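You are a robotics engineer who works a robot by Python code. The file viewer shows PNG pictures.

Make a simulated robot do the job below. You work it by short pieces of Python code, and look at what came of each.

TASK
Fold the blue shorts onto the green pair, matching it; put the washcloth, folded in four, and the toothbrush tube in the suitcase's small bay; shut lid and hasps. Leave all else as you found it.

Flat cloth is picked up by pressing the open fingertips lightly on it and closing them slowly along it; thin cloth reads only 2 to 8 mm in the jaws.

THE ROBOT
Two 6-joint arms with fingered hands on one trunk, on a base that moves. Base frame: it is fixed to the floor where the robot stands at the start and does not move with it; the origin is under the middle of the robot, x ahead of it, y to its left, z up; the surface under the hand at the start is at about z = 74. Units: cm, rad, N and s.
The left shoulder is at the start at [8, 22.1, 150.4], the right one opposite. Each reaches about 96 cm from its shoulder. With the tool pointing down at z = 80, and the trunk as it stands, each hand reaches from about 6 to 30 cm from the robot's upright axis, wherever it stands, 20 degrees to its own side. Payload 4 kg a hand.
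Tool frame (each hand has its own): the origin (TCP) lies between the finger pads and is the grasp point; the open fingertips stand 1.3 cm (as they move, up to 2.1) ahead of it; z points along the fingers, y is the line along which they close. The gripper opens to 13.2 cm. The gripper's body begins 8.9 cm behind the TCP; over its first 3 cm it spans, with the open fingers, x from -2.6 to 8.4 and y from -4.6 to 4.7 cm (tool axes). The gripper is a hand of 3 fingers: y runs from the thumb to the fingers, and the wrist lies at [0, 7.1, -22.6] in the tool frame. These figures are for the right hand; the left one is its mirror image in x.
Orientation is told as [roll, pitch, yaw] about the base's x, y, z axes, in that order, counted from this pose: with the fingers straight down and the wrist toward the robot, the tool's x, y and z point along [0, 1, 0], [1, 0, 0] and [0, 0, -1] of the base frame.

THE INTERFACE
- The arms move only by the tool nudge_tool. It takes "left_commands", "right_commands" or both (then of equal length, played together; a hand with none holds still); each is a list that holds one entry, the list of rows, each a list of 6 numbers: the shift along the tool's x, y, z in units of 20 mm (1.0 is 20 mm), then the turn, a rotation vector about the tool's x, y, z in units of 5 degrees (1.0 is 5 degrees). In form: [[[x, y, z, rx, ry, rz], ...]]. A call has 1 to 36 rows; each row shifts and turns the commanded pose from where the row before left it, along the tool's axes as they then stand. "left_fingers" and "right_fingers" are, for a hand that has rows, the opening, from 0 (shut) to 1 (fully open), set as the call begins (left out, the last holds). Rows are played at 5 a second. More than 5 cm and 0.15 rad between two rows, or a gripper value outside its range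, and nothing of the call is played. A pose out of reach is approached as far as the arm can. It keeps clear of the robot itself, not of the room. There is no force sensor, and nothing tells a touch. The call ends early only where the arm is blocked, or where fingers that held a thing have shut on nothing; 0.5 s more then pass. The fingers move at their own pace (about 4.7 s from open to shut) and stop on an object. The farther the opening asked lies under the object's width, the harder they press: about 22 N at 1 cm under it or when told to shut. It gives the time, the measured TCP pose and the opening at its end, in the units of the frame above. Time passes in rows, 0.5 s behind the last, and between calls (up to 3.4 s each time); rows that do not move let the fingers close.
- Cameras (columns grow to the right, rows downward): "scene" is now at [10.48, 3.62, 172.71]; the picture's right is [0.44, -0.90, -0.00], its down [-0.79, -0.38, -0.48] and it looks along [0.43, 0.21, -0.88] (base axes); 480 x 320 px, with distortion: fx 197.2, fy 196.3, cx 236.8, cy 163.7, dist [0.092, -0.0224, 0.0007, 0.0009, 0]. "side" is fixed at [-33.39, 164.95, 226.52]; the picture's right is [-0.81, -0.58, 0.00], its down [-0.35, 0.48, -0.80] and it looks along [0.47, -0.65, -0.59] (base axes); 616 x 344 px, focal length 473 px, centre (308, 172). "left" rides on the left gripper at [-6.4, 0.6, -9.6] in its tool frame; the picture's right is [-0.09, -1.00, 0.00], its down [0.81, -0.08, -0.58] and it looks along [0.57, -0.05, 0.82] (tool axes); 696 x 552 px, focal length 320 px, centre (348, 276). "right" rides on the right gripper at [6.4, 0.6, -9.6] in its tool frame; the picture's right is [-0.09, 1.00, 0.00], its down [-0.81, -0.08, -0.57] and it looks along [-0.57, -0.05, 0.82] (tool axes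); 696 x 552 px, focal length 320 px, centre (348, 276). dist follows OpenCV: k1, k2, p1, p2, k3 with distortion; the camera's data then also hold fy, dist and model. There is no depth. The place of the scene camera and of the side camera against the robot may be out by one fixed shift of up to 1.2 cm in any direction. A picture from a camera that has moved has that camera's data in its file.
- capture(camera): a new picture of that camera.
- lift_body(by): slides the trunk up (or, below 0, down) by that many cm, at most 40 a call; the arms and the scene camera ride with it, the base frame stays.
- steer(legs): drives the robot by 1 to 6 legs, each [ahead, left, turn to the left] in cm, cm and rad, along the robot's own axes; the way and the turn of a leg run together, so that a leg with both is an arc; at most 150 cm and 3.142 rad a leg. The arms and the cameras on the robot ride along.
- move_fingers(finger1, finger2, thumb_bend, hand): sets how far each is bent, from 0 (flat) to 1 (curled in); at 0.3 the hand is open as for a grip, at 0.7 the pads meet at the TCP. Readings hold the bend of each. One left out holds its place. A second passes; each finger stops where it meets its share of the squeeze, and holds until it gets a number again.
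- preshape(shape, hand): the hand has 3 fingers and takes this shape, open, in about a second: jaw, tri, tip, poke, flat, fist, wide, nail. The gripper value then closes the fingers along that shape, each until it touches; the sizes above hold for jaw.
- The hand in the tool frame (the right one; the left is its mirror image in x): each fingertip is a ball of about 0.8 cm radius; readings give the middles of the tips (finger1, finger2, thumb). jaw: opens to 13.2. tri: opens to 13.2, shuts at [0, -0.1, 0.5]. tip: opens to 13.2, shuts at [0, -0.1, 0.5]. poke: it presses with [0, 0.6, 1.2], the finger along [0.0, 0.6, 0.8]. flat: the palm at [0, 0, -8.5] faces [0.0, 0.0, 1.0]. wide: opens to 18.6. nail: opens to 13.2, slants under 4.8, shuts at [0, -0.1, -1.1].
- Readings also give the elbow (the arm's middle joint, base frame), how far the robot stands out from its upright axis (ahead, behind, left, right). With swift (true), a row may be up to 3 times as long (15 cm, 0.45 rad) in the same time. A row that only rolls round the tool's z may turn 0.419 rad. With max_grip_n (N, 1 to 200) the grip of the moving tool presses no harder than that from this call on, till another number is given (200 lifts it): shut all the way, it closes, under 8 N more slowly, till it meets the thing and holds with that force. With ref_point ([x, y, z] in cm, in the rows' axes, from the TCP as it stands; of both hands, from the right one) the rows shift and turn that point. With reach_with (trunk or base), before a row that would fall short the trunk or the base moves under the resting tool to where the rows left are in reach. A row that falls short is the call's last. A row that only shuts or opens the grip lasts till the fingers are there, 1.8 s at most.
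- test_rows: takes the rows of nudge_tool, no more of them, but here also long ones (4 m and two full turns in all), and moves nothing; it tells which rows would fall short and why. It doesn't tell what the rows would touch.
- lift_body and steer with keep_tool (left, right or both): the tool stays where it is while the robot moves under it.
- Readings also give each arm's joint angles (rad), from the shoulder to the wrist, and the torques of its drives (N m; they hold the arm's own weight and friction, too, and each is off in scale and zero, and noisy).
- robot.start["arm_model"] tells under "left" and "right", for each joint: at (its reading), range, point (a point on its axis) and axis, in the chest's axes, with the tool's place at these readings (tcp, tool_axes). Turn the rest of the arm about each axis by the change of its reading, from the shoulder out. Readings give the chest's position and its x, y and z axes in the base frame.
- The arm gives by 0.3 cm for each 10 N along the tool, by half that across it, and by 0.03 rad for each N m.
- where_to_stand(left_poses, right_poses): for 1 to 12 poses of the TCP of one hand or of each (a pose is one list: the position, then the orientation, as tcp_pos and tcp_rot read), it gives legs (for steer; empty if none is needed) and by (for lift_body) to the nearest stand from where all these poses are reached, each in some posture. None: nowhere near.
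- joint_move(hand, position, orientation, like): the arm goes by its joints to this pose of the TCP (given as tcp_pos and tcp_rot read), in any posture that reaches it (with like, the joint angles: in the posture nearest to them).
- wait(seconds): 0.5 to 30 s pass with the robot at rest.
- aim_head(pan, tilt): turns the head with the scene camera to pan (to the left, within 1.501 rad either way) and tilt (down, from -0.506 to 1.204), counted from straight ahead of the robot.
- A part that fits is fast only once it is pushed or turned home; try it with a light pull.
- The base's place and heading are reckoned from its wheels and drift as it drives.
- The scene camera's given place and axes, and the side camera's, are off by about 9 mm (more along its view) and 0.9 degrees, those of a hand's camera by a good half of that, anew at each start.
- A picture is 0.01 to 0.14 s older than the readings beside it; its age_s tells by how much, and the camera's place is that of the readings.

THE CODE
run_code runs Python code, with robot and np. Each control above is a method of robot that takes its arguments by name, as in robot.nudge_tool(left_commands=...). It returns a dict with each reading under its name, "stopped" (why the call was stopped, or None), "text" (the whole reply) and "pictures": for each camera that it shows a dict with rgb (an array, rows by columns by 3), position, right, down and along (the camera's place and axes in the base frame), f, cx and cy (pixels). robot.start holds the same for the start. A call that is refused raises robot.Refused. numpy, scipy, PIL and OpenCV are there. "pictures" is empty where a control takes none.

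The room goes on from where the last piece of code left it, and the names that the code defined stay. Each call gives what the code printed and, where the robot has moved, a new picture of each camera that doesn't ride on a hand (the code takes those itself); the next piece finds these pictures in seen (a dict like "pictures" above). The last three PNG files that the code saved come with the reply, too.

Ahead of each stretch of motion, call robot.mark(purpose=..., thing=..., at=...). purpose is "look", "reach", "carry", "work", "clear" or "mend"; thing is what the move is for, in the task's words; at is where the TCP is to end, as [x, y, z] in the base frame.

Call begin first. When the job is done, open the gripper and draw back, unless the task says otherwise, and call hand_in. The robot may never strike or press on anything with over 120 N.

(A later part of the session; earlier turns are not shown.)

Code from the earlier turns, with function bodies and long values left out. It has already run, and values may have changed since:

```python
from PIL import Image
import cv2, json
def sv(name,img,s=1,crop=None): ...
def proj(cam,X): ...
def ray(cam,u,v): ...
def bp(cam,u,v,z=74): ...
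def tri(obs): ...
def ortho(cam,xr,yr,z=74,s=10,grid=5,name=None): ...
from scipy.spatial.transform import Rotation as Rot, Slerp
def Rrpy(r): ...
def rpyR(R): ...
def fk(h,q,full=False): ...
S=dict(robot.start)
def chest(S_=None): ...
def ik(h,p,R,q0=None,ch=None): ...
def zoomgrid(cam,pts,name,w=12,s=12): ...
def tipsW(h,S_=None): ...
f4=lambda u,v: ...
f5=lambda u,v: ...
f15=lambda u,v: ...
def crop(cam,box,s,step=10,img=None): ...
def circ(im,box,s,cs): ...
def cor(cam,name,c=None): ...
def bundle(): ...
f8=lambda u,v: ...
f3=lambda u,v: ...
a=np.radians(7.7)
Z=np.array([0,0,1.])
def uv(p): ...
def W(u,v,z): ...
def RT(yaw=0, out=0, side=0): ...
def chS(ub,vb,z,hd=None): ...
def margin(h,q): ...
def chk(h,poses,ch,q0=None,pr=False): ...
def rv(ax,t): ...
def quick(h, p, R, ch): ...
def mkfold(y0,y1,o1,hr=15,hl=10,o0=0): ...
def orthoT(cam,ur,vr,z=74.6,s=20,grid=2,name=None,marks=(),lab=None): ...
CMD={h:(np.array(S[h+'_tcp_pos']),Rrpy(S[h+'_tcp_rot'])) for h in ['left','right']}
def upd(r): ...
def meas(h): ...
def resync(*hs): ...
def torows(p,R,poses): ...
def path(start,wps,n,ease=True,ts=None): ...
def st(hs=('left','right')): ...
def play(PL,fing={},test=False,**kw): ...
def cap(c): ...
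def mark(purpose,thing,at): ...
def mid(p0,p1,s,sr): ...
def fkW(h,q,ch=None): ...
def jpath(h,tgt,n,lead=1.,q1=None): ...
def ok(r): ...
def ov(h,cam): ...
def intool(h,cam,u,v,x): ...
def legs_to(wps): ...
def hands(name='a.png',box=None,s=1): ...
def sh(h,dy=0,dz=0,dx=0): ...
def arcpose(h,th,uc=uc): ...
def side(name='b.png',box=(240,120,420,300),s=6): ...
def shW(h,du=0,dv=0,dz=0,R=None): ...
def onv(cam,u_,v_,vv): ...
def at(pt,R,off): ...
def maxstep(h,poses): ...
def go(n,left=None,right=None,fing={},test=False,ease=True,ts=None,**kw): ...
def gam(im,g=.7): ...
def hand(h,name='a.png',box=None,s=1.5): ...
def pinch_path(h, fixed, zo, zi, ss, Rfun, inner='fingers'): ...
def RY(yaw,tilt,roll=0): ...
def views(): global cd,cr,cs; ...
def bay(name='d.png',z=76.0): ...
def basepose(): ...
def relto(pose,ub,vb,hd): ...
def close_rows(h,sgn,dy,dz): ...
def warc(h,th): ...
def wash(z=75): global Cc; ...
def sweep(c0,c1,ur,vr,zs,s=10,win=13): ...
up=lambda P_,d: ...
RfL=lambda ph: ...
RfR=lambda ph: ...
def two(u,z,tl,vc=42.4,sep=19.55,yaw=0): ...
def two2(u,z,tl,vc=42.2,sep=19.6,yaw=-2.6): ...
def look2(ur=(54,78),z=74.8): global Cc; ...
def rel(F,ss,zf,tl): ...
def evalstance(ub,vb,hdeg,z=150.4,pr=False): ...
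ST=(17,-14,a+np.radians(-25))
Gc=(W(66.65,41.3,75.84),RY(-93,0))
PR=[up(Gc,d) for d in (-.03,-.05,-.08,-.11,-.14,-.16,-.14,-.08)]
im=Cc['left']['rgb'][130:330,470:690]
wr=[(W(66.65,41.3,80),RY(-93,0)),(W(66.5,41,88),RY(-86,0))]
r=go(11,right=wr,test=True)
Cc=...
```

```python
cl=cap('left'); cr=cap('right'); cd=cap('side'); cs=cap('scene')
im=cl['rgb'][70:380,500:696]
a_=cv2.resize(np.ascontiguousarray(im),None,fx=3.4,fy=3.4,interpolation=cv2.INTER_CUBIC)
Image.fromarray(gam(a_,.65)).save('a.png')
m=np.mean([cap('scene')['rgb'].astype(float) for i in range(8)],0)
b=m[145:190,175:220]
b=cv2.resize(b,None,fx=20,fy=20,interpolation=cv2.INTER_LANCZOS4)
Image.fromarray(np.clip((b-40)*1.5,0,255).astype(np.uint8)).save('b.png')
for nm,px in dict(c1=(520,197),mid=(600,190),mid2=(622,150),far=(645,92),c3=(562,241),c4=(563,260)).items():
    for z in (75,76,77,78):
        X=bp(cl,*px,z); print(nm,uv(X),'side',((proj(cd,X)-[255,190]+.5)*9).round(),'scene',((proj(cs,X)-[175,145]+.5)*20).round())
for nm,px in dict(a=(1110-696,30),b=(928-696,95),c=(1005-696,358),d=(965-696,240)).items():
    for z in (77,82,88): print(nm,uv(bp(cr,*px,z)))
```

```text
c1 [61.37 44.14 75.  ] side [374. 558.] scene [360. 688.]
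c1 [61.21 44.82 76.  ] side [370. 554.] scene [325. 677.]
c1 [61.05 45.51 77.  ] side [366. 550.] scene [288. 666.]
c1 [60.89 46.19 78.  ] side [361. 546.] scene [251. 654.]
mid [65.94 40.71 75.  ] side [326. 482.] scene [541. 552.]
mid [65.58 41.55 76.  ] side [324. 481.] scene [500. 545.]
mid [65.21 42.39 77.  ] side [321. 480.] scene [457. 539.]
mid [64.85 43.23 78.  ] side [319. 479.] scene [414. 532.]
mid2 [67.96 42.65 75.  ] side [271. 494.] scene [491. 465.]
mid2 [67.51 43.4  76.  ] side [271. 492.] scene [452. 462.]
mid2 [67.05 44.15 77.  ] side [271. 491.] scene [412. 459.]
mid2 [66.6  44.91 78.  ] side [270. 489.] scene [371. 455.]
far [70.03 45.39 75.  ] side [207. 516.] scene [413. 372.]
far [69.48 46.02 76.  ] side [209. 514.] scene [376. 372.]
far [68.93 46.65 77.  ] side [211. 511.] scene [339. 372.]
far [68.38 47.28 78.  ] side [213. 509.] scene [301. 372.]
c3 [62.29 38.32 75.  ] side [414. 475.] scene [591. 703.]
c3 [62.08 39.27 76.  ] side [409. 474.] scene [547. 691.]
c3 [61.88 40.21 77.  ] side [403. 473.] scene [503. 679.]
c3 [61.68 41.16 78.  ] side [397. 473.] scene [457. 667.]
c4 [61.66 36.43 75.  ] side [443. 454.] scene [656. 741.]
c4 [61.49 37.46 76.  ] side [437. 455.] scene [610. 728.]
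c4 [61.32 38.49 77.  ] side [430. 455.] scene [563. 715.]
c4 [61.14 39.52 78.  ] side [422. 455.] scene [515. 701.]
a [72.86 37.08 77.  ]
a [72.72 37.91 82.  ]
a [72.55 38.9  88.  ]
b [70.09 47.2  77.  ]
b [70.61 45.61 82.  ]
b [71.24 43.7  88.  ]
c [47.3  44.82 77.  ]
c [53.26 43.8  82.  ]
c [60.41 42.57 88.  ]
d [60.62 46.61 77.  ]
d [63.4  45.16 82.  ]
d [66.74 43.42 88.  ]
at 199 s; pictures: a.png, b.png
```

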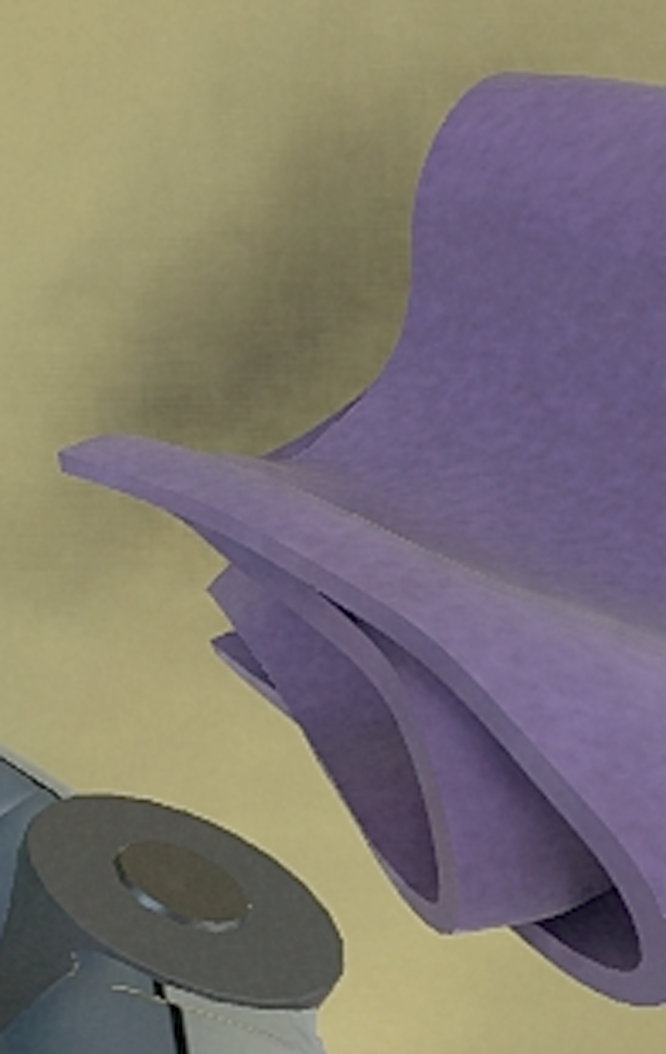

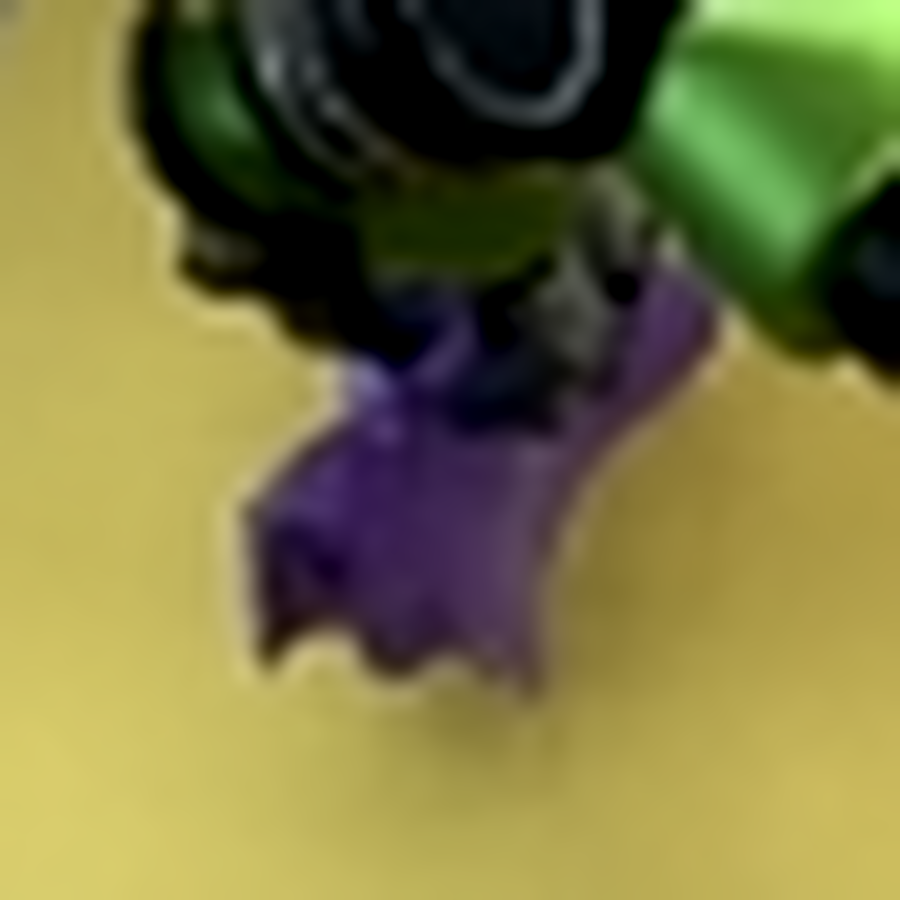

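```python
for nm,px in dict(outer=(690,365),inner=(631,343)).items():
    d=ray(cl,*px); 
    for u_ in (60,60.7,61.5):
        t=(u_-uv(cl['position'])[0])/uv(d)[0]; print(nm,uv(cl['position']+t*d))
for yaw in (-172,-176,-180):
    print(yaw)
    ch=chS(ST[0],ST[1],150.4,ST[2])
    ps=[(W(42,-37,94.5),RY(-150,0)),(W(41.5,-40,89.5),RY(yaw+5,0)),(W(50,-40,87.5),RY(yaw,8)),(W(55,-40,83.5),RY(yaw,15)),(W(59,-40,80),RY(yaw,15)),(W(62.5,-40,77.6),RY(yaw,8))]
    print(chk('right',ps,ch,[-.4,-.3,0,2,.5,-1,2.6],pr=True))
CR=relto((W(42,-37,94.5),RY(-150,0)),*ST); print(uv(CR[0]),uv(CR[1][:,1]))
r=go(12,right=[(W(65.5,33,92.5),RY(-92,0)),CR],test=True)
print(legs_to([ST]))
```

```text
outer [60.   48.15 91.89]
outer [60.7  44.61 90.18]
outer [61.5  40.57 88.22]
inner [60.   43.46 87.94]
inner [60.7  38.45 84.99]
inner [61.5  32.73 81.63]
-172
right [ 42.  -37.   94.5] [-0.28 -0.46  0.    2.2   0.45 -1.2   2.41] err 0.00 elbow [  1.95 -35.14 115.11] wrist [ 35.88 -40.54 117.05]
right [ 41.5 -40.   89.5] [-0.22 -0.49  0.    2.07  0.34 -0.96  2.59] err 0.00 elbow [  1.2  -34.12 115.48] wrist [ 34.61 -41.6  112.05]
right [ 50.  -40.   87.5] [-0.33 -0.18  0.    1.8   0.15 -1.08  2.86] err 0.00 elbow [ 12.02 -36.91 112.83] wrist [ 46.18 -40.54 110.82]
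right [ 55.  -40.   83.5] [-0.36  0.03  0.    1.47  0.1  -1.08  2.9 ] err 0.00 elbow [ 20.23 -37.62 113.07] wrist [ 54.02 -40.15 107.12]
right [ 59. -40.  80.] [-0.37  0.17  0.    1.19  0.11 -0.94  2.89] err 0.00 elbow [ 25.34 -37.93 114.16] wrist [ 58.02 -40.15 103.62]
right [ 62.5 -40.   77.6] [-0.36  0.23  0.    1.04  0.17 -0.73  2.83] err 0.00 elbow [ 27.27 -38.16 114.77] wrist [ 58.68 -40.54 100.92]
(np.float64(0.1031046580812216), np.float64(4.64147062482219e-11))
-176
right [ 42.  -37.   94.5] [-0.28 -0.46  0.    2.2   0.45 -1.2   2.41] err 0.00 elbow [  1.95 -35.14 115.11] wrist [ 35.88 -40.54 117.05]
right [ 41.5 -40.   89.5] [-0.24 -0.49  0.    2.07  0.28 -0.93  2.69] err 0.00 elbow [  0.95 -34.4  115.55] wrist [ 34.52 -41.11 112.06]
right [ 50.  -40.   87.5] [-0.34 -0.19  0.    1.81  0.1  -1.07  2.95] err 0.00 elbow [ 11.96 -36.93 112.84] wrist [ 46.15 -40.28 110.82]
right [ 55.  -40.   83.5] [-0.36  0.03  0.    1.47  0.07 -1.08  2.98] err 0.00 elbow [ 20.21 -37.61 113.07] wrist [ 54.01 -40.08 107.12]
right [ 59. -40.  80.] [-0.37  0.17  0.    1.19  0.07 -0.94  2.98] err 0.00 elbow [ 25.33 -37.92 114.15] wrist [ 58.01 -40.08 103.62]
right [ 62.5 -40.   77.6] [-0.37  0.23  0.    1.04  0.11 -0.72  2.94] err 0.00 elbow [ 27.22 -38.08 114.75] wrist [ 58.65 -40.28 100.92]
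(np.float64(0.022370556274704967), np.float64(4.8315795263376805e-11))
-180
right [ 42.  -37.   94.5] [-0.28 -0.46  0.    2.2   0.45 -1.2   2.41] err 0.00 elbow [  1.95 -35.14 115.11] wrist [ 35.88 -40.54 117.05]
right [ 41.5 -40.   89.5] [-0.26 -0.5   0.    2.07  0.21 -0.91  2.81] err 0.00 elbow [  0.75 -34.71 115.61] wrist [ 34.46 -40.62 112.06]
right [ 50.  -40.   87.5] [-0.33 -0.19  0.    1.81  0.08 -1.07  3.  ] err 0.45 elbow [ 11.9  -36.9  112.84] wrist [ 46.06 -40.51 110.79]
right [ 55.  -40.   83.5] [-0.34  0.03  0.    1.47  0.08 -1.07  3.  ] err 0.78 elbow [ 20.16 -37.7  113.07] wrist [ 53.9  -40.79 107.08]
right [ 59. -40.  80.] [-0.35  0.17  0.    1.19  0.08 -0.93  3.  ] err 0.74 elbow [ 25.29 -38.08 114.14] wrist [ 57.92 -40.77 103.58]
right [ 62.5 -40.   77.6] [-0.36  0.22  0.    1.04  0.09 -0.71  3.  ] err 0.44 elbow [ 27.18 -38.15 114.74] wrist [ 58.59 -40.5  100.89]
(np.float64(4.440892098500626e-16), np.float64(0.7787677077431567))
[61.87 15.94 94.5 ] [-0.29 -0.96  0.  ]
every row is in reach
right fingertips at the last pose, as now bent (base frame): [[60.0, 23.1, 94.1], [57.7, 23.5, 94.1], [59.2, 25.1, 94.3]]
[[-9.271541727884179, -31.069105165064023, -0.749941960595019]]
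at 199 s; pictures: scene, side
```

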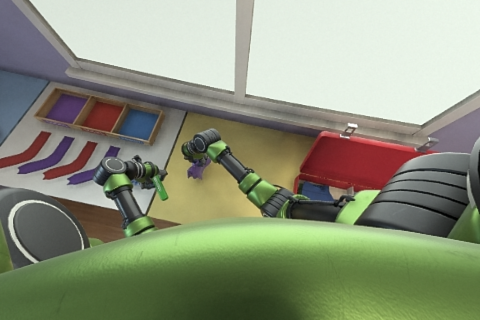

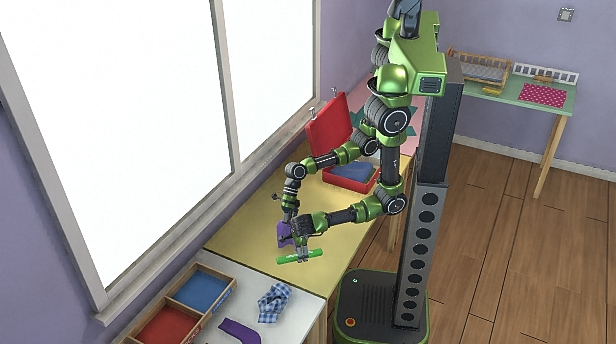

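```python
mark('carry','washcloth',CR[0]); go(12,right=[(W(65.5,33,92.5),RY(-92,0)),CR])
mark('carry','washcloth and toothbrush tube',W(42,-37,94.5))
r=upd(robot.steer(legs=legs_to([ST]))); resync(); print(r['stopped']); st()
x,y,h=S['robot x, y, heading']; print(uv(np.array([x,y,0])),np.degrees(h-a))
Cc=hands(); side('b.png',(280,70,440,230),6)
```

```text
right uvz [61.65 15.89 94.61] cmd err [-0.22 -0.05  0.11] rot err [ 0.11 -0.02  0.15] w 0.35 q [-0.3, -0.469, 0.0, 2.208, 0.442, -1.187, 2.429] 
   tips [[62.59, 14.79, 94.16], [60.31, 15.42, 94.1], [61.91, 16.81, 94.25]] tq [-0.32, 1.41, 0.34, 7.33, 0.13, 0.36, -0.04]
base [25.54, 19.33, 0.448] chest z 150.38 t 201.8 stopped None
None
left uvz [63.12 -1.61 87.55] cmd err [0. 0. 0.] rot err [0. 0. 0.] w 2.81 q [0.515, -0.239, 0.0, 1.838, 0.702, -1.639, 1.527] 
   tips [[64.3, 0.5, 87.09], [61.86, 0.48, 87.16], [63.19, -3.71, 87.26]] tq [-0.58, 3.53, -0.39, 8.82, 0.71, -0.07, -0.05]
right uvz [ 42.34 -36.14  94.61] cmd err [0. 0. 0.] rot err [0. 0. 0.] w 0.35 q [-0.302, -0.469, 0.0, 2.208, 0.442, -1.189, 2.429] 
   tips [[42.35, -37.51, 94.22], [41.04, -35.59, 94.1], [43.15, -35.65, 94.25]] tq [-0.17, 0.93, -0.03, 7.06, 0.06, 0.31, -0.09]
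base [18.79, -11.07, -0.295] chest z 150.38 t 204.4 stopped None
[ 17.14 -13.49   0.  ] -24.602254956359285
at 205 s; pictures: scene, side, a.png, b.png
```

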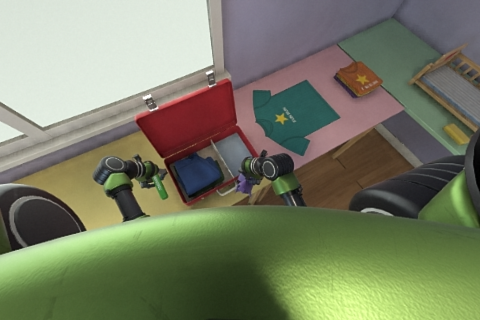

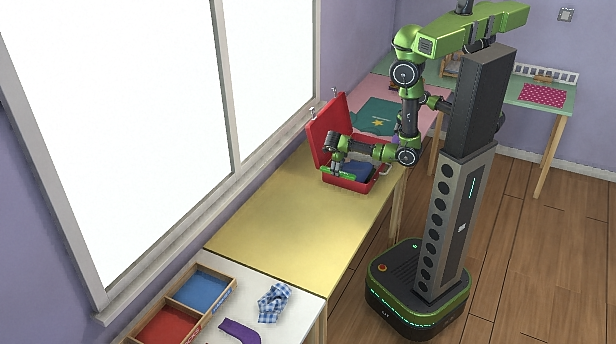

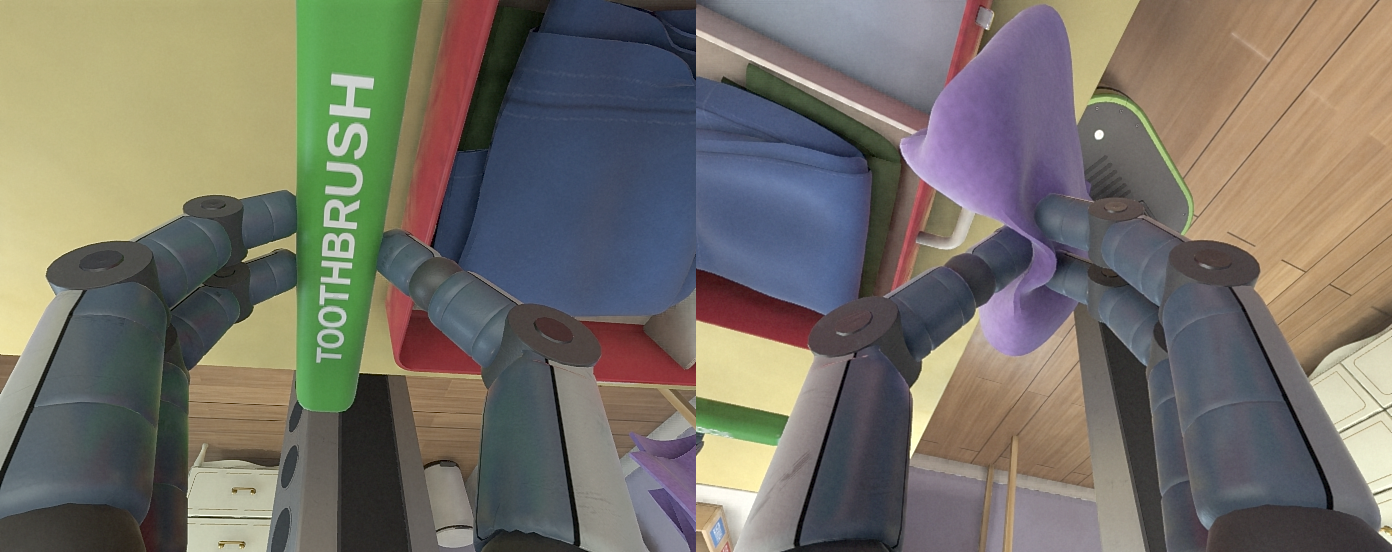

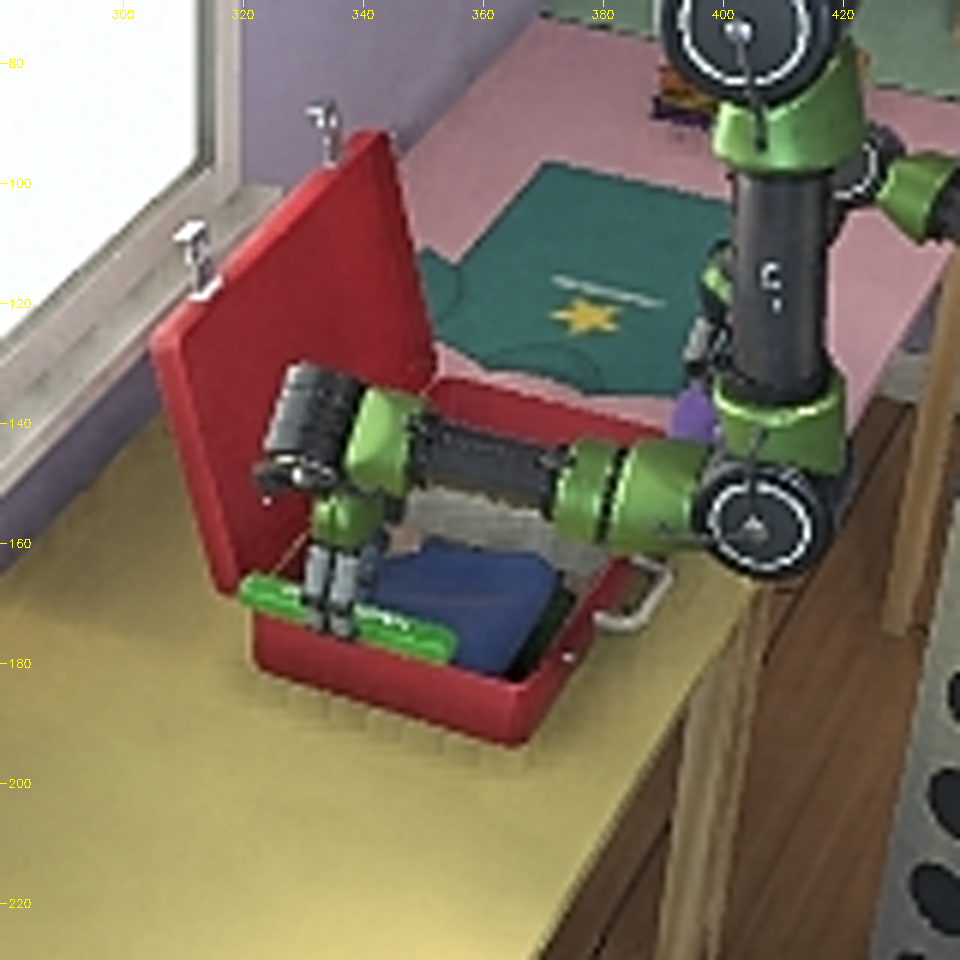

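```python
cs=cap('scene'); cs['rgb']=np.mean([cap('scene')['rgb'].astype(float) for i in range(6)],0).astype(np.uint8)
Image.fromarray(gam(orthoT(Cc['right'],(38,66),(-48,-4),z=80.6,s=28,grid=1))).save('a.png')
Image.fromarray(gam(orthoT(Cc['left'],(44,76),(-34,-2),z=80.6,s=28,grid=1))).save('b.png')
Image.fromarray(gam(orthoT(cs,(40,80),(-52,-2),z=80.6,s=22,grid=2))).save('c.png')
print('stud',uv(bp(Cc['right'],985-696,18,79.2)))
```

```text
stud [ 48.44 -41.48  79.2 ]
at 205 s; pictures: a.png, b.png, c.png
```

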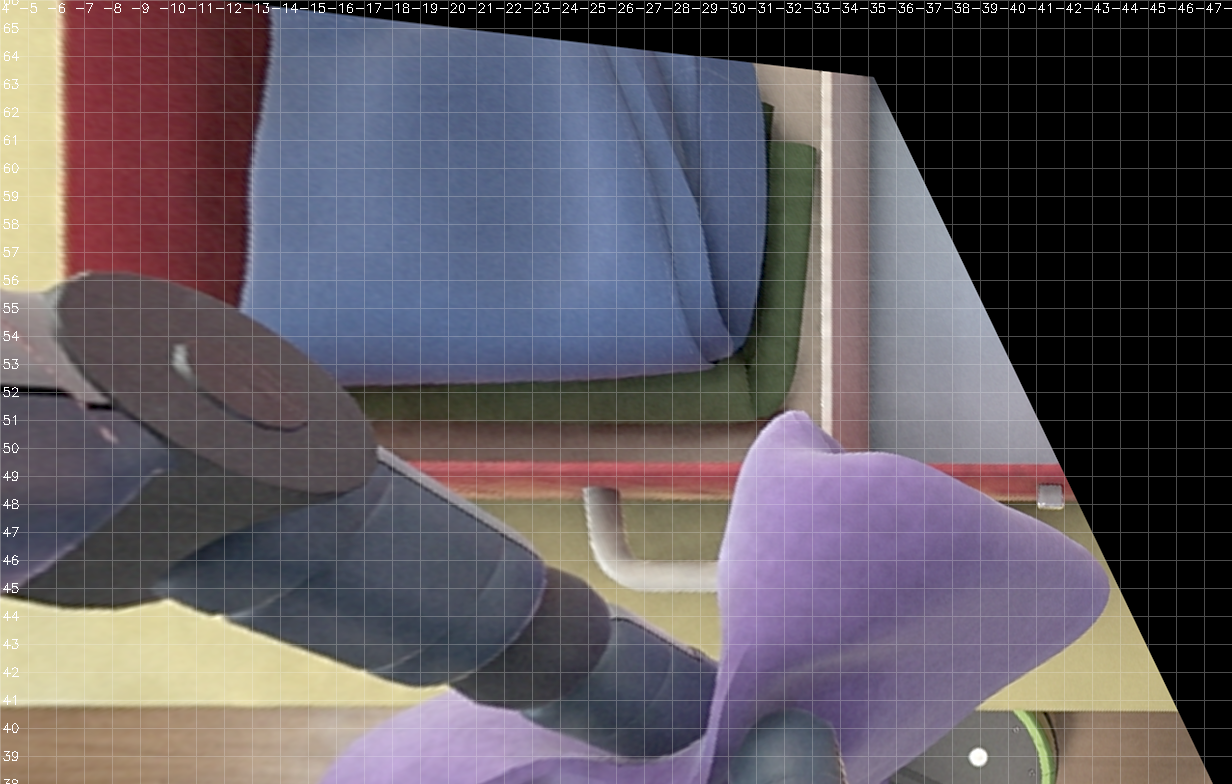

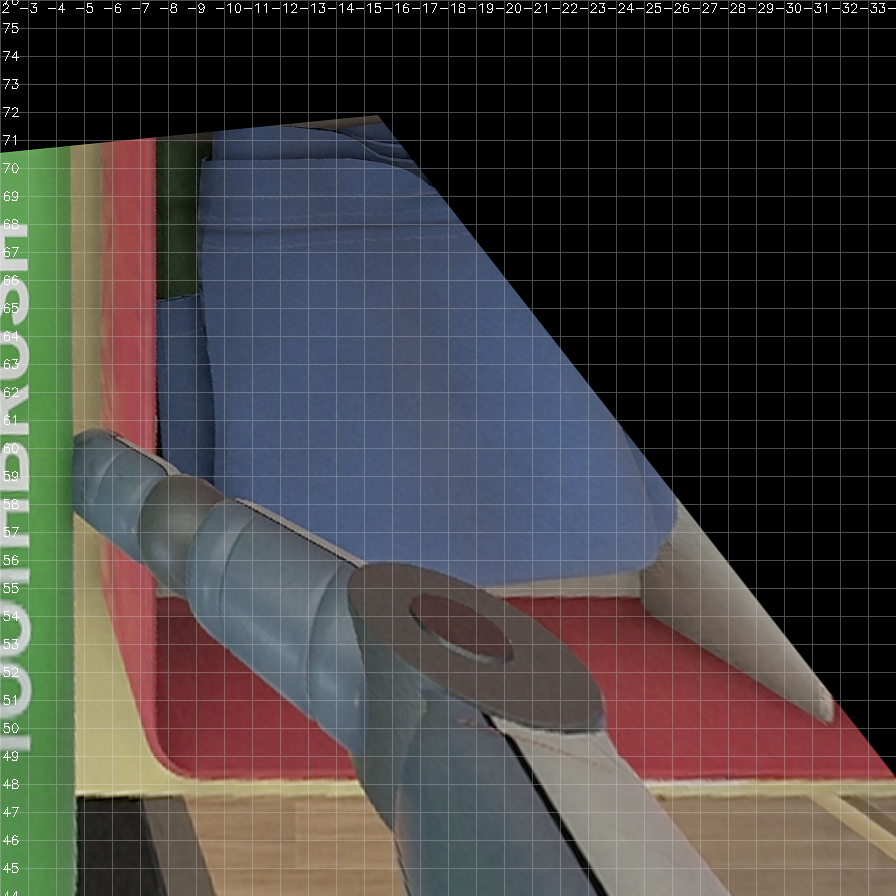

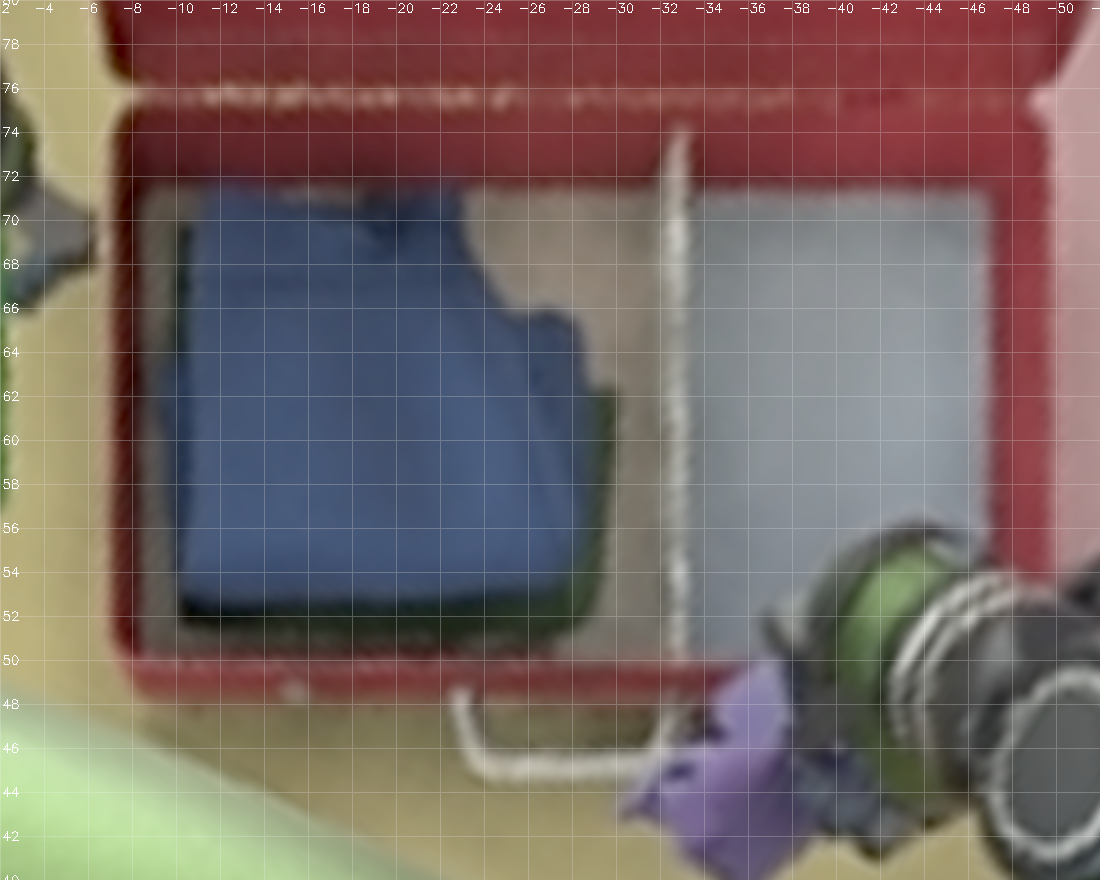

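```python
vb=-41.1
wr=[(W(41.8,-40.2,91),RY(-165,0)),(W(44,vb,89),RY(-172,2)),(W(50,vb,87.4),RY(-174,8)),(W(55,vb,83.8),RY(-174,15)),(W(57.2,vb,81.8),RY(-174,16))]
r=go(20,right=wr,test=True)
def bayview(z=76):
    global Cc,cs
    Cc=hands(); cs=cap('scene'); cs['rgb']=np.mean([cap('scene')['rgb'].astype(float) for i in range(4)],0).astype(np.uint8)
    a_=orthoT(Cc['right'],(44,76),(-52,-30),z=z,s=26,grid=1,marks=uv(tipsW('right'))); b_=orthoT(cs,(44,76),(-52,-30),z=z,s=26,grid=2)
    Image.fromarray(gam(np.hstack([a_,b_]))).save('c.png')
if ok(r):
    mark('carry','washcloth',W(62.5,vb,77.6)); go(20,right=wr); bayview()
```

```text
every row is in reach
right fingertips at the last pose, as now bent (base frame): [[61.7, -34.5, 81.6], [61.0, -32.2, 81.5], [63.0, -32.9, 81.2]]
right uvz [ 57.09 -41.24  81.76] cmd err [-0.11 -0.14 -0.04] rot err [ 0.22 -0.43  0.17] w 0.38 q [-0.33, 0.098, 0.0, 1.349, 0.101, -1.03, 2.901] 
   tips [[56.27, -42.58, 81.59], [56.03, -40.21, 81.5], [57.89, -41.11, 81.24]] tq [-0.15, 12.06, 0.18, 7.25, -0.1, 0.38, -0.1]
base [18.78, -11.09, -0.295] chest z 150.38 t 209.8 stopped None
at 210 s; pictures: scene, side, a.png, c.png
```

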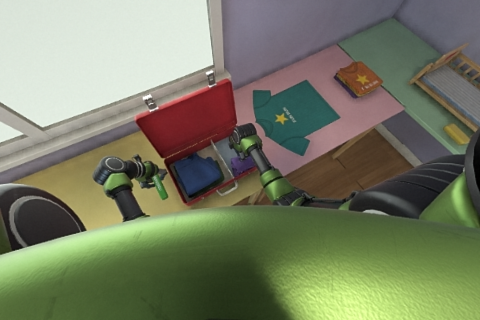

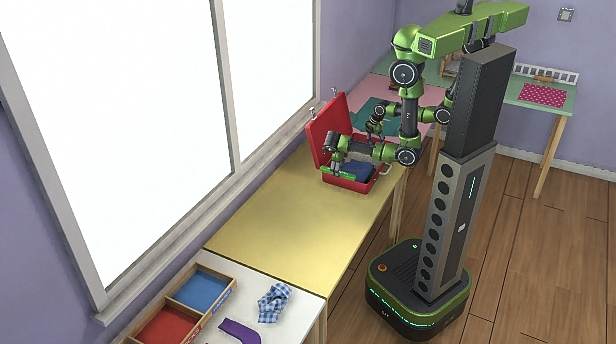

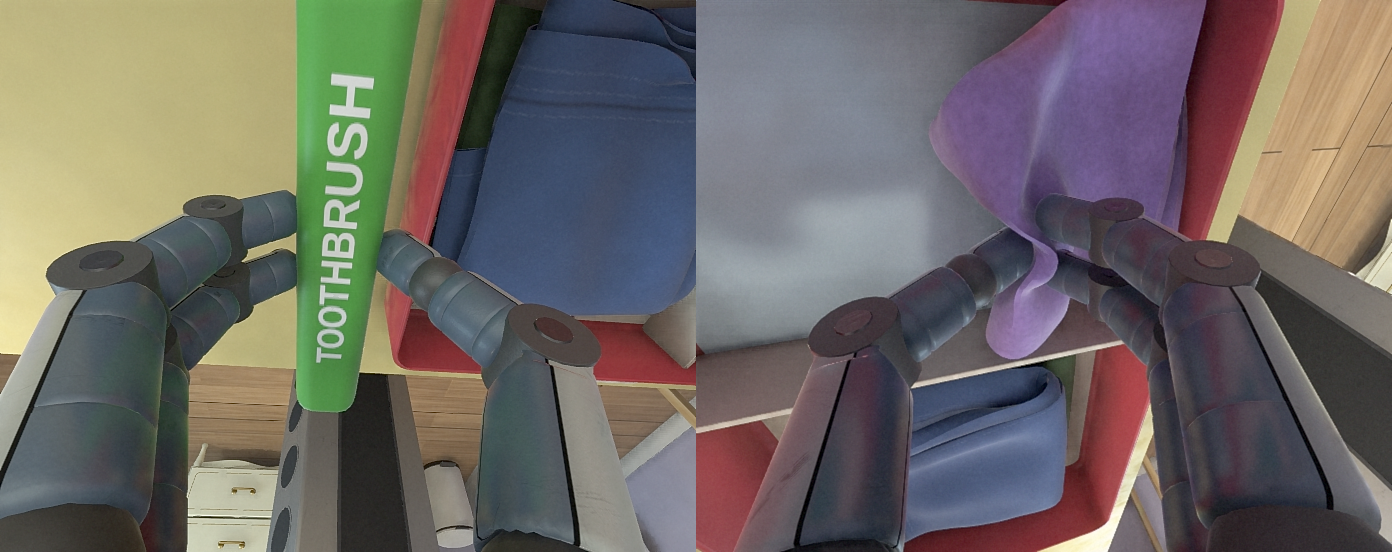

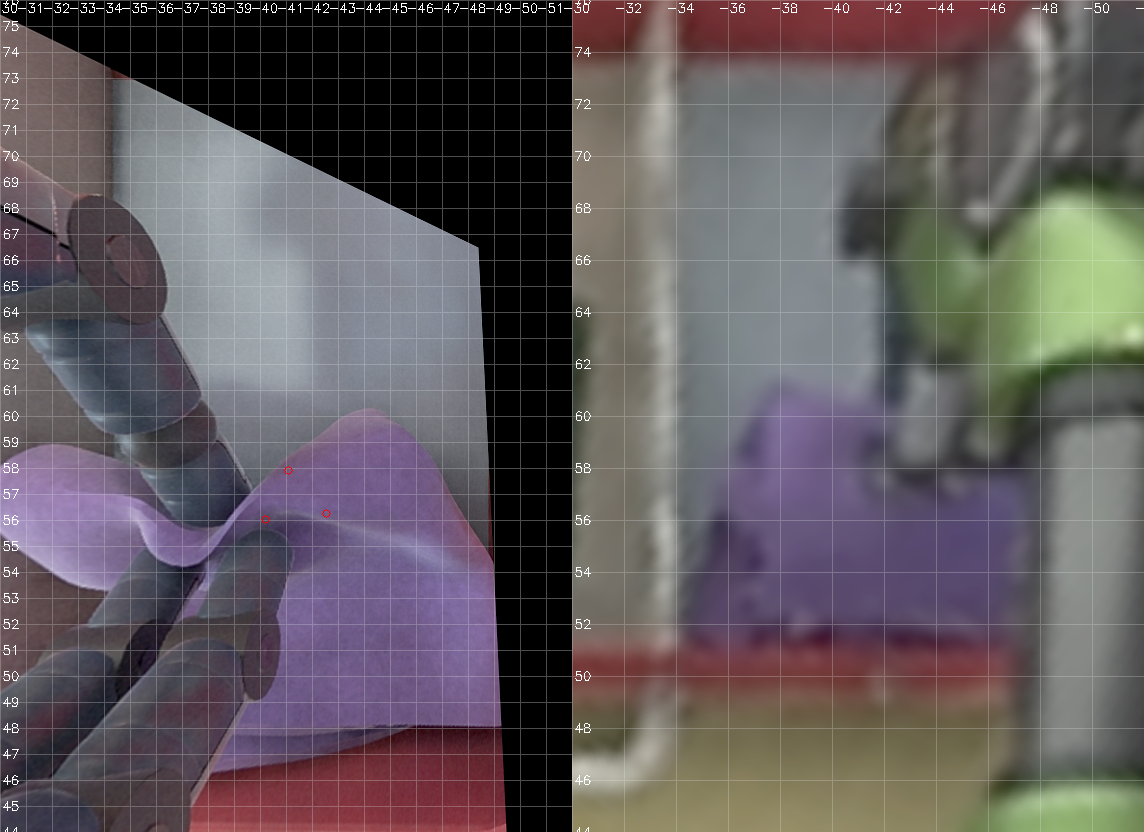

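```python
wr=[(W(60.3,vb,79.6),RY(-174,14)),(W(62.6,vb,78.0),RY(-174,10))]
r=go(8,right=wr,test=True)
if ok(r):
    go(8,right=wr); bayview(76)
    cr=hand('right','a.png',s=1.8)
```

```text
every row is in reach
right fingertips at the last pose, as now bent (base frame): [[67.0, -33.8, 77.7], [66.4, -31.5, 77.6], [68.3, -32.2, 77.5]]
right uvz [ 62.52 -41.2   78.01] cmd err [-0.08 -0.1   0.01] rot err [-0.12 -0.   -0.07] w 0.41 q [-0.333, 0.232, 0.0, 1.054, 0.14, -0.773, 2.869] 
   tips [[61.72, -42.53, 77.75], [61.49, -40.16, 77.65], [63.37, -41.12, 77.52]] tq [-0.56, 13.49, -0.17, 6.58, -0.17, 0.49, -0.05]
base [18.78, -11.09, -0.295] chest z 150.39 t 211.8 stopped None
at 212 s; pictures: scene, side, c.png, a.png
```

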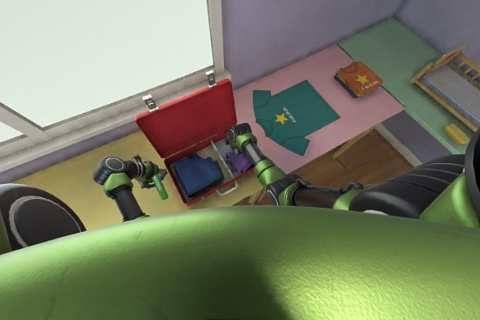

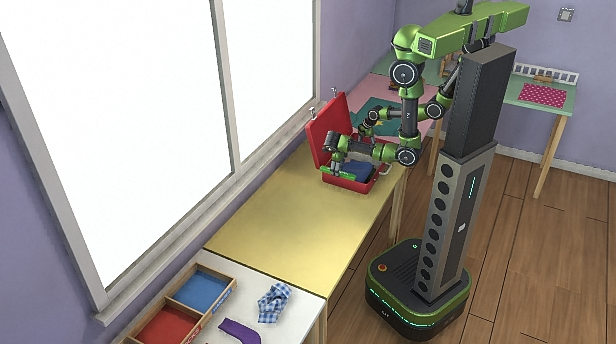

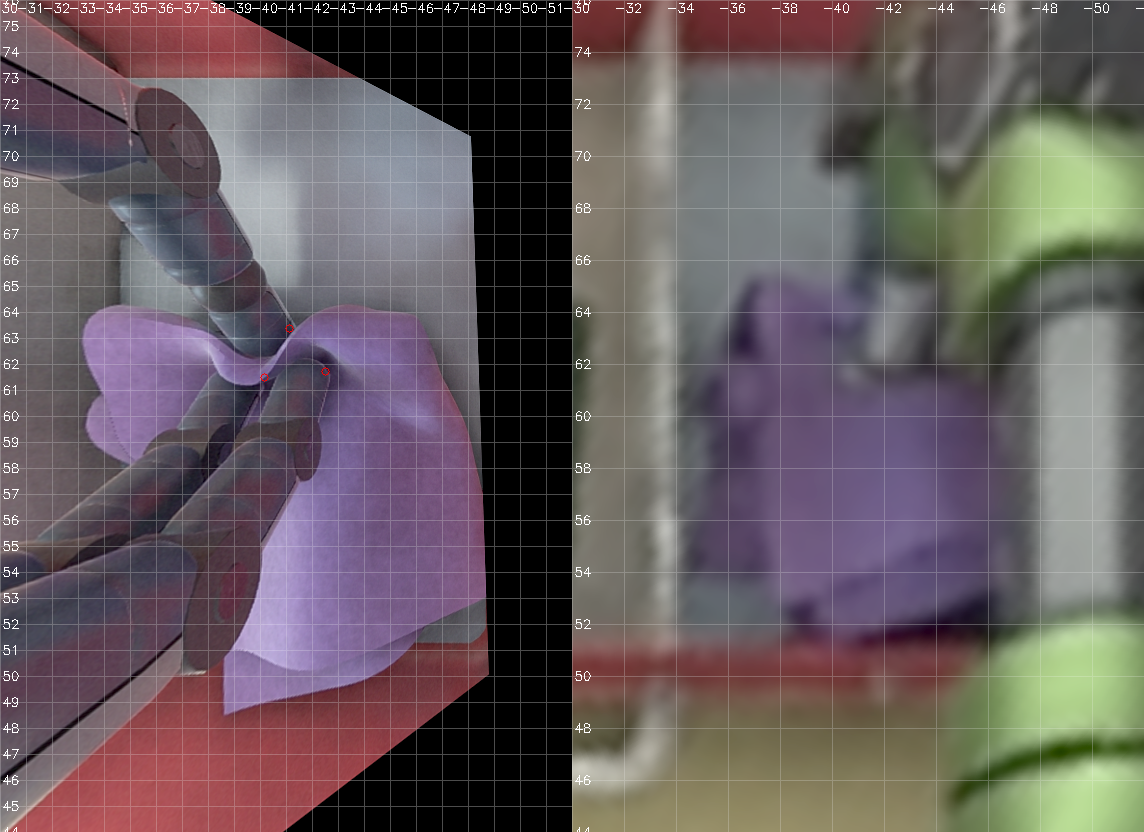

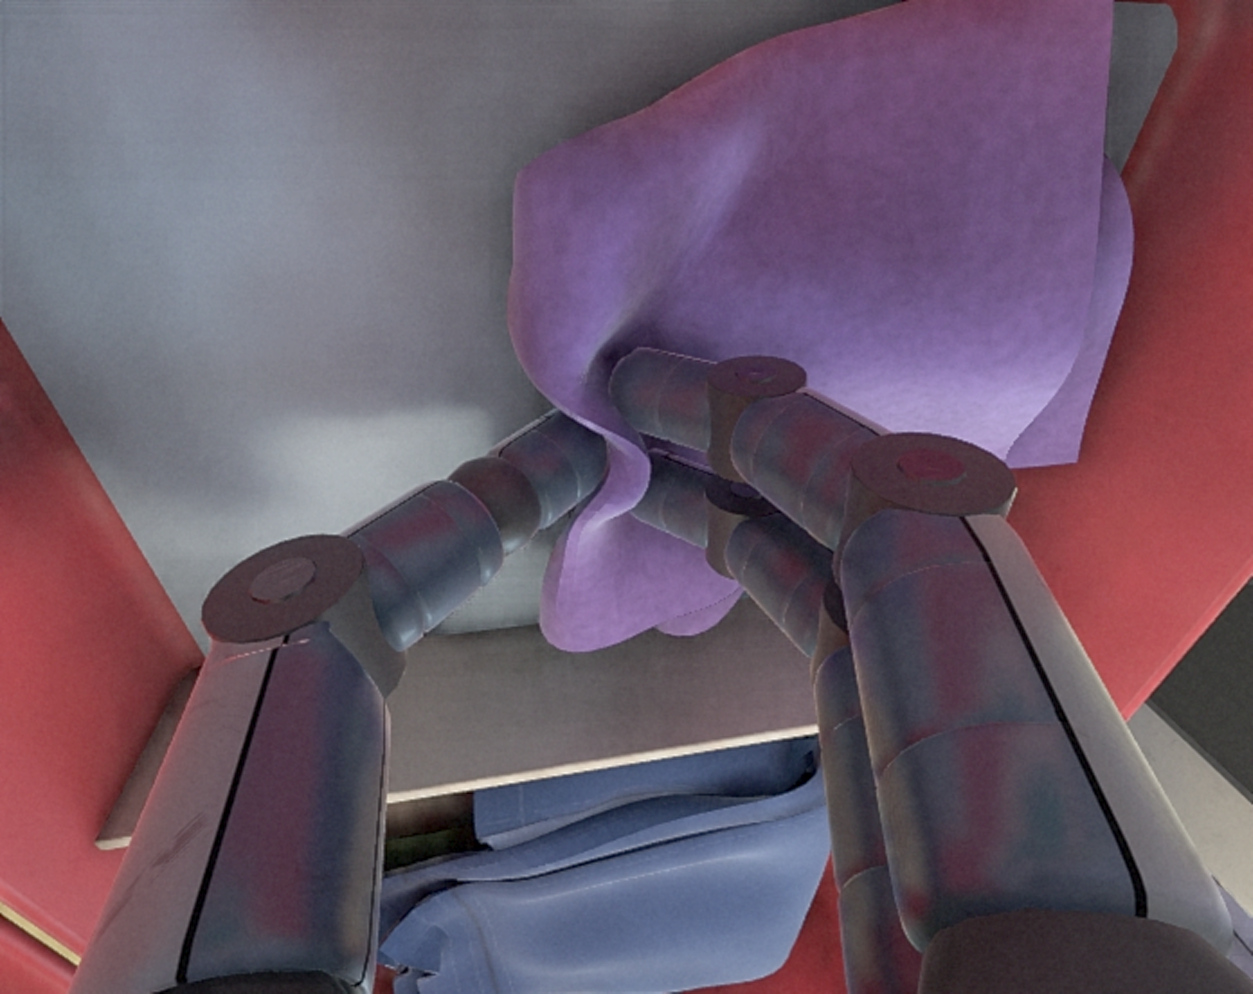

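```python
wr=[(W(65.1,vb-.2,77.8),RY(-174,4))]
r=go(5,right=wr,test=True)
if ok(r):
    go(5,right=wr); bayview(76)
    cr=hand('right','a.png',s=1.8)
```

```text
every row is in reach
right fingertips at the last pose, as now bent (base frame): [[69.5, -33.6, 77.4], [68.9, -31.3, 77.3], [71.0, -32.1, 77.4]]
right uvz [ 64.99 -41.42  77.79] cmd err [-0.11 -0.12 -0.01] rot err [0.22 0.06 0.07] w 0.43 q [-0.321, 0.246, 0.0, 1.012, 0.211, -0.651, 2.8] 
   tips [[64.4, -42.67, 77.4], [64.0, -40.38, 77.34], [65.88, -41.33, 77.39]] tq [-0.27, 14.69, -0.15, 6.33, 0.03, 0.55, -0.09]
base [18.78, -11.09, -0.295] chest z 150.38 t 213.5 stopped None
at 213 s; pictures: scene, side, c.png, a.png
```

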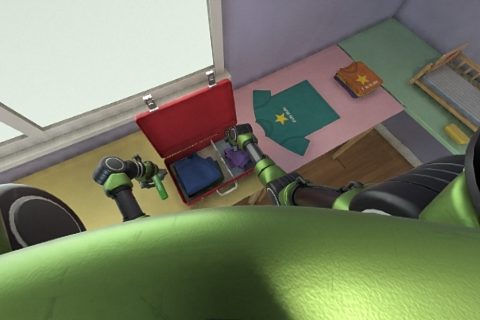

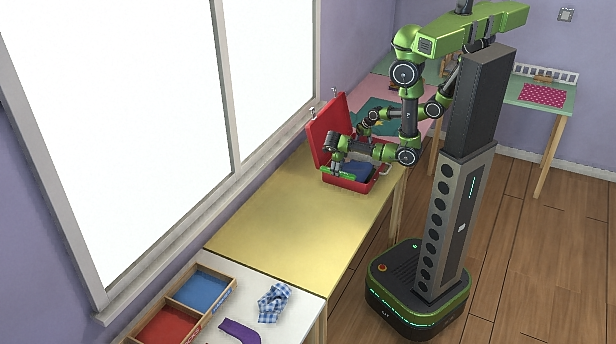

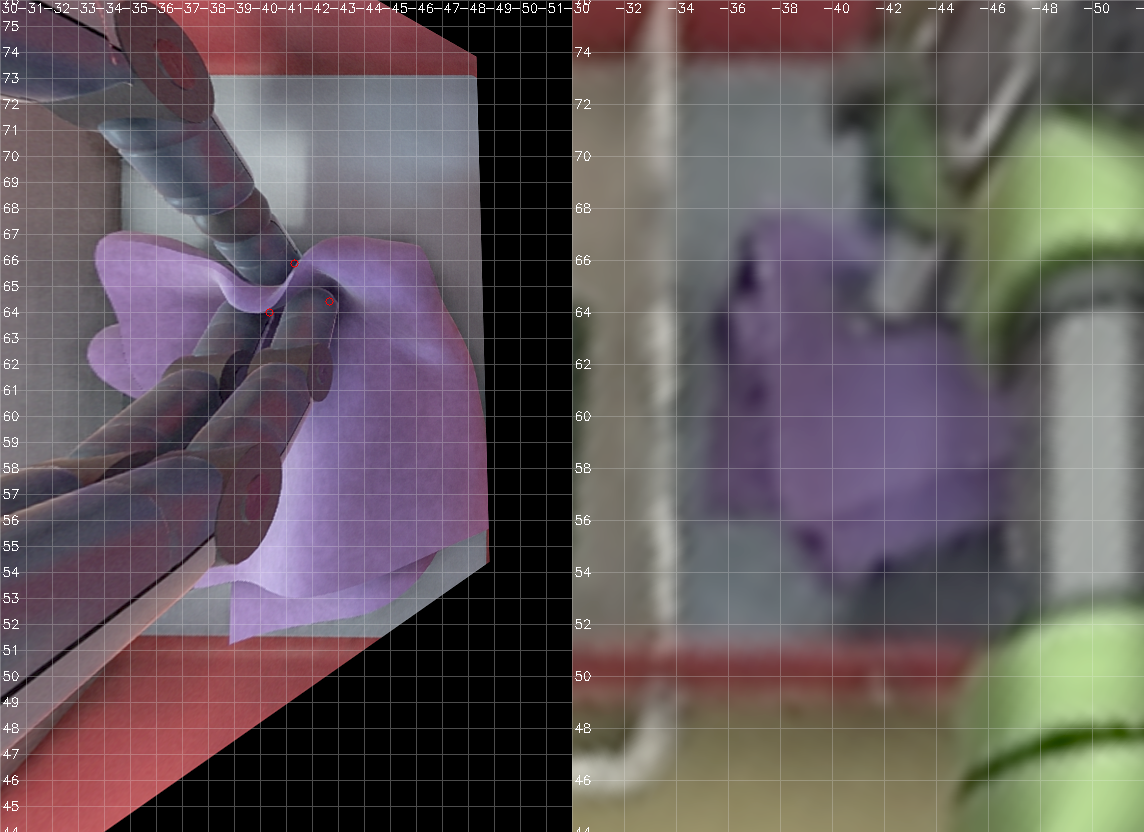

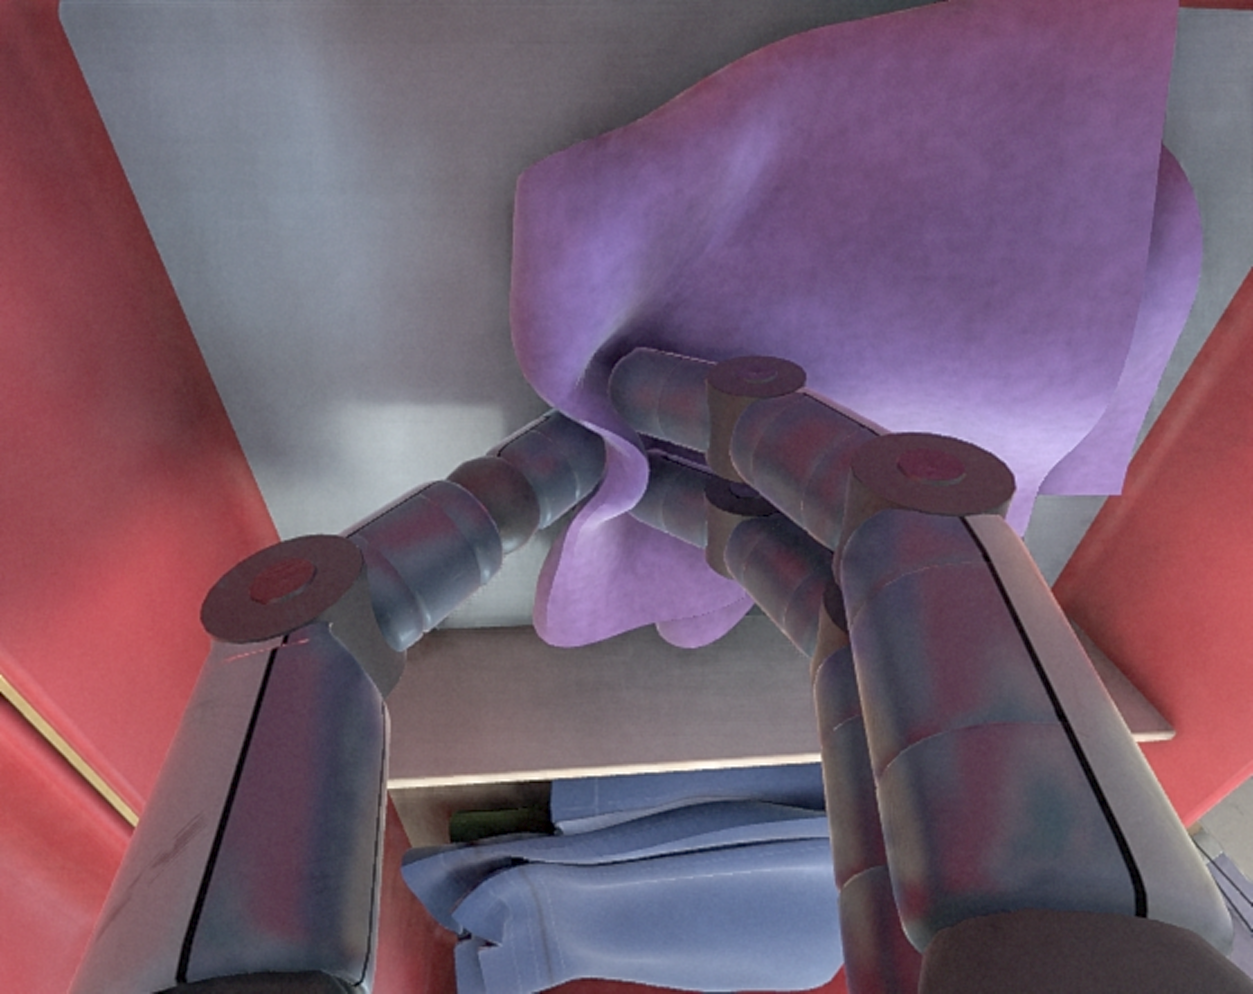

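```python
p0,R0=CMD['right']; Rr=RY(-174,0)
PR=[(p0+W(d,0,0)+Z*z_,Rot.from_matrix([R0,Rr]).mean([1-w,w]).as_matrix()) for d,z_,w in zip([.25,.5,.75,1.0,1.25,1.5,1.6],[0,0,0,0,0,.1,.5],[.2,.4,.6,.8,1,1,1])]
PR+=path(PR[-1],[(W(65.8,vb,81),Rr),(W(63,vb-.5,86),Rr)],7)
r=play({'right':PR},test=True)
if ok(r):
    mark('clear','washcloth',PR[-1][0]); play({'right':PR},fing={'right':3.8},max_grip_n=200); bayview(76)
    cr=hand('right','a.png',s=1.8)
```

```text
right hand would fall short: row 2, 3, 4, 5, 6, 7, 8, 9, 10, 11, 12, 13, 14 (row 2: joint 6 at its end (1 is at the shoulder); short by 0.3 cm and 0.297 rad; another posture of the arm reaches the last pose; with reach_with the robot looks for a place from which the rows are in reach)
right fingertips at the last pose, as now bent (base frame): [[68.1, -31.5, 85.6], [69.3, -33.6, 85.5], [67.1, -33.3, 85.6]]
at 213 s; pictures: scene, side
```

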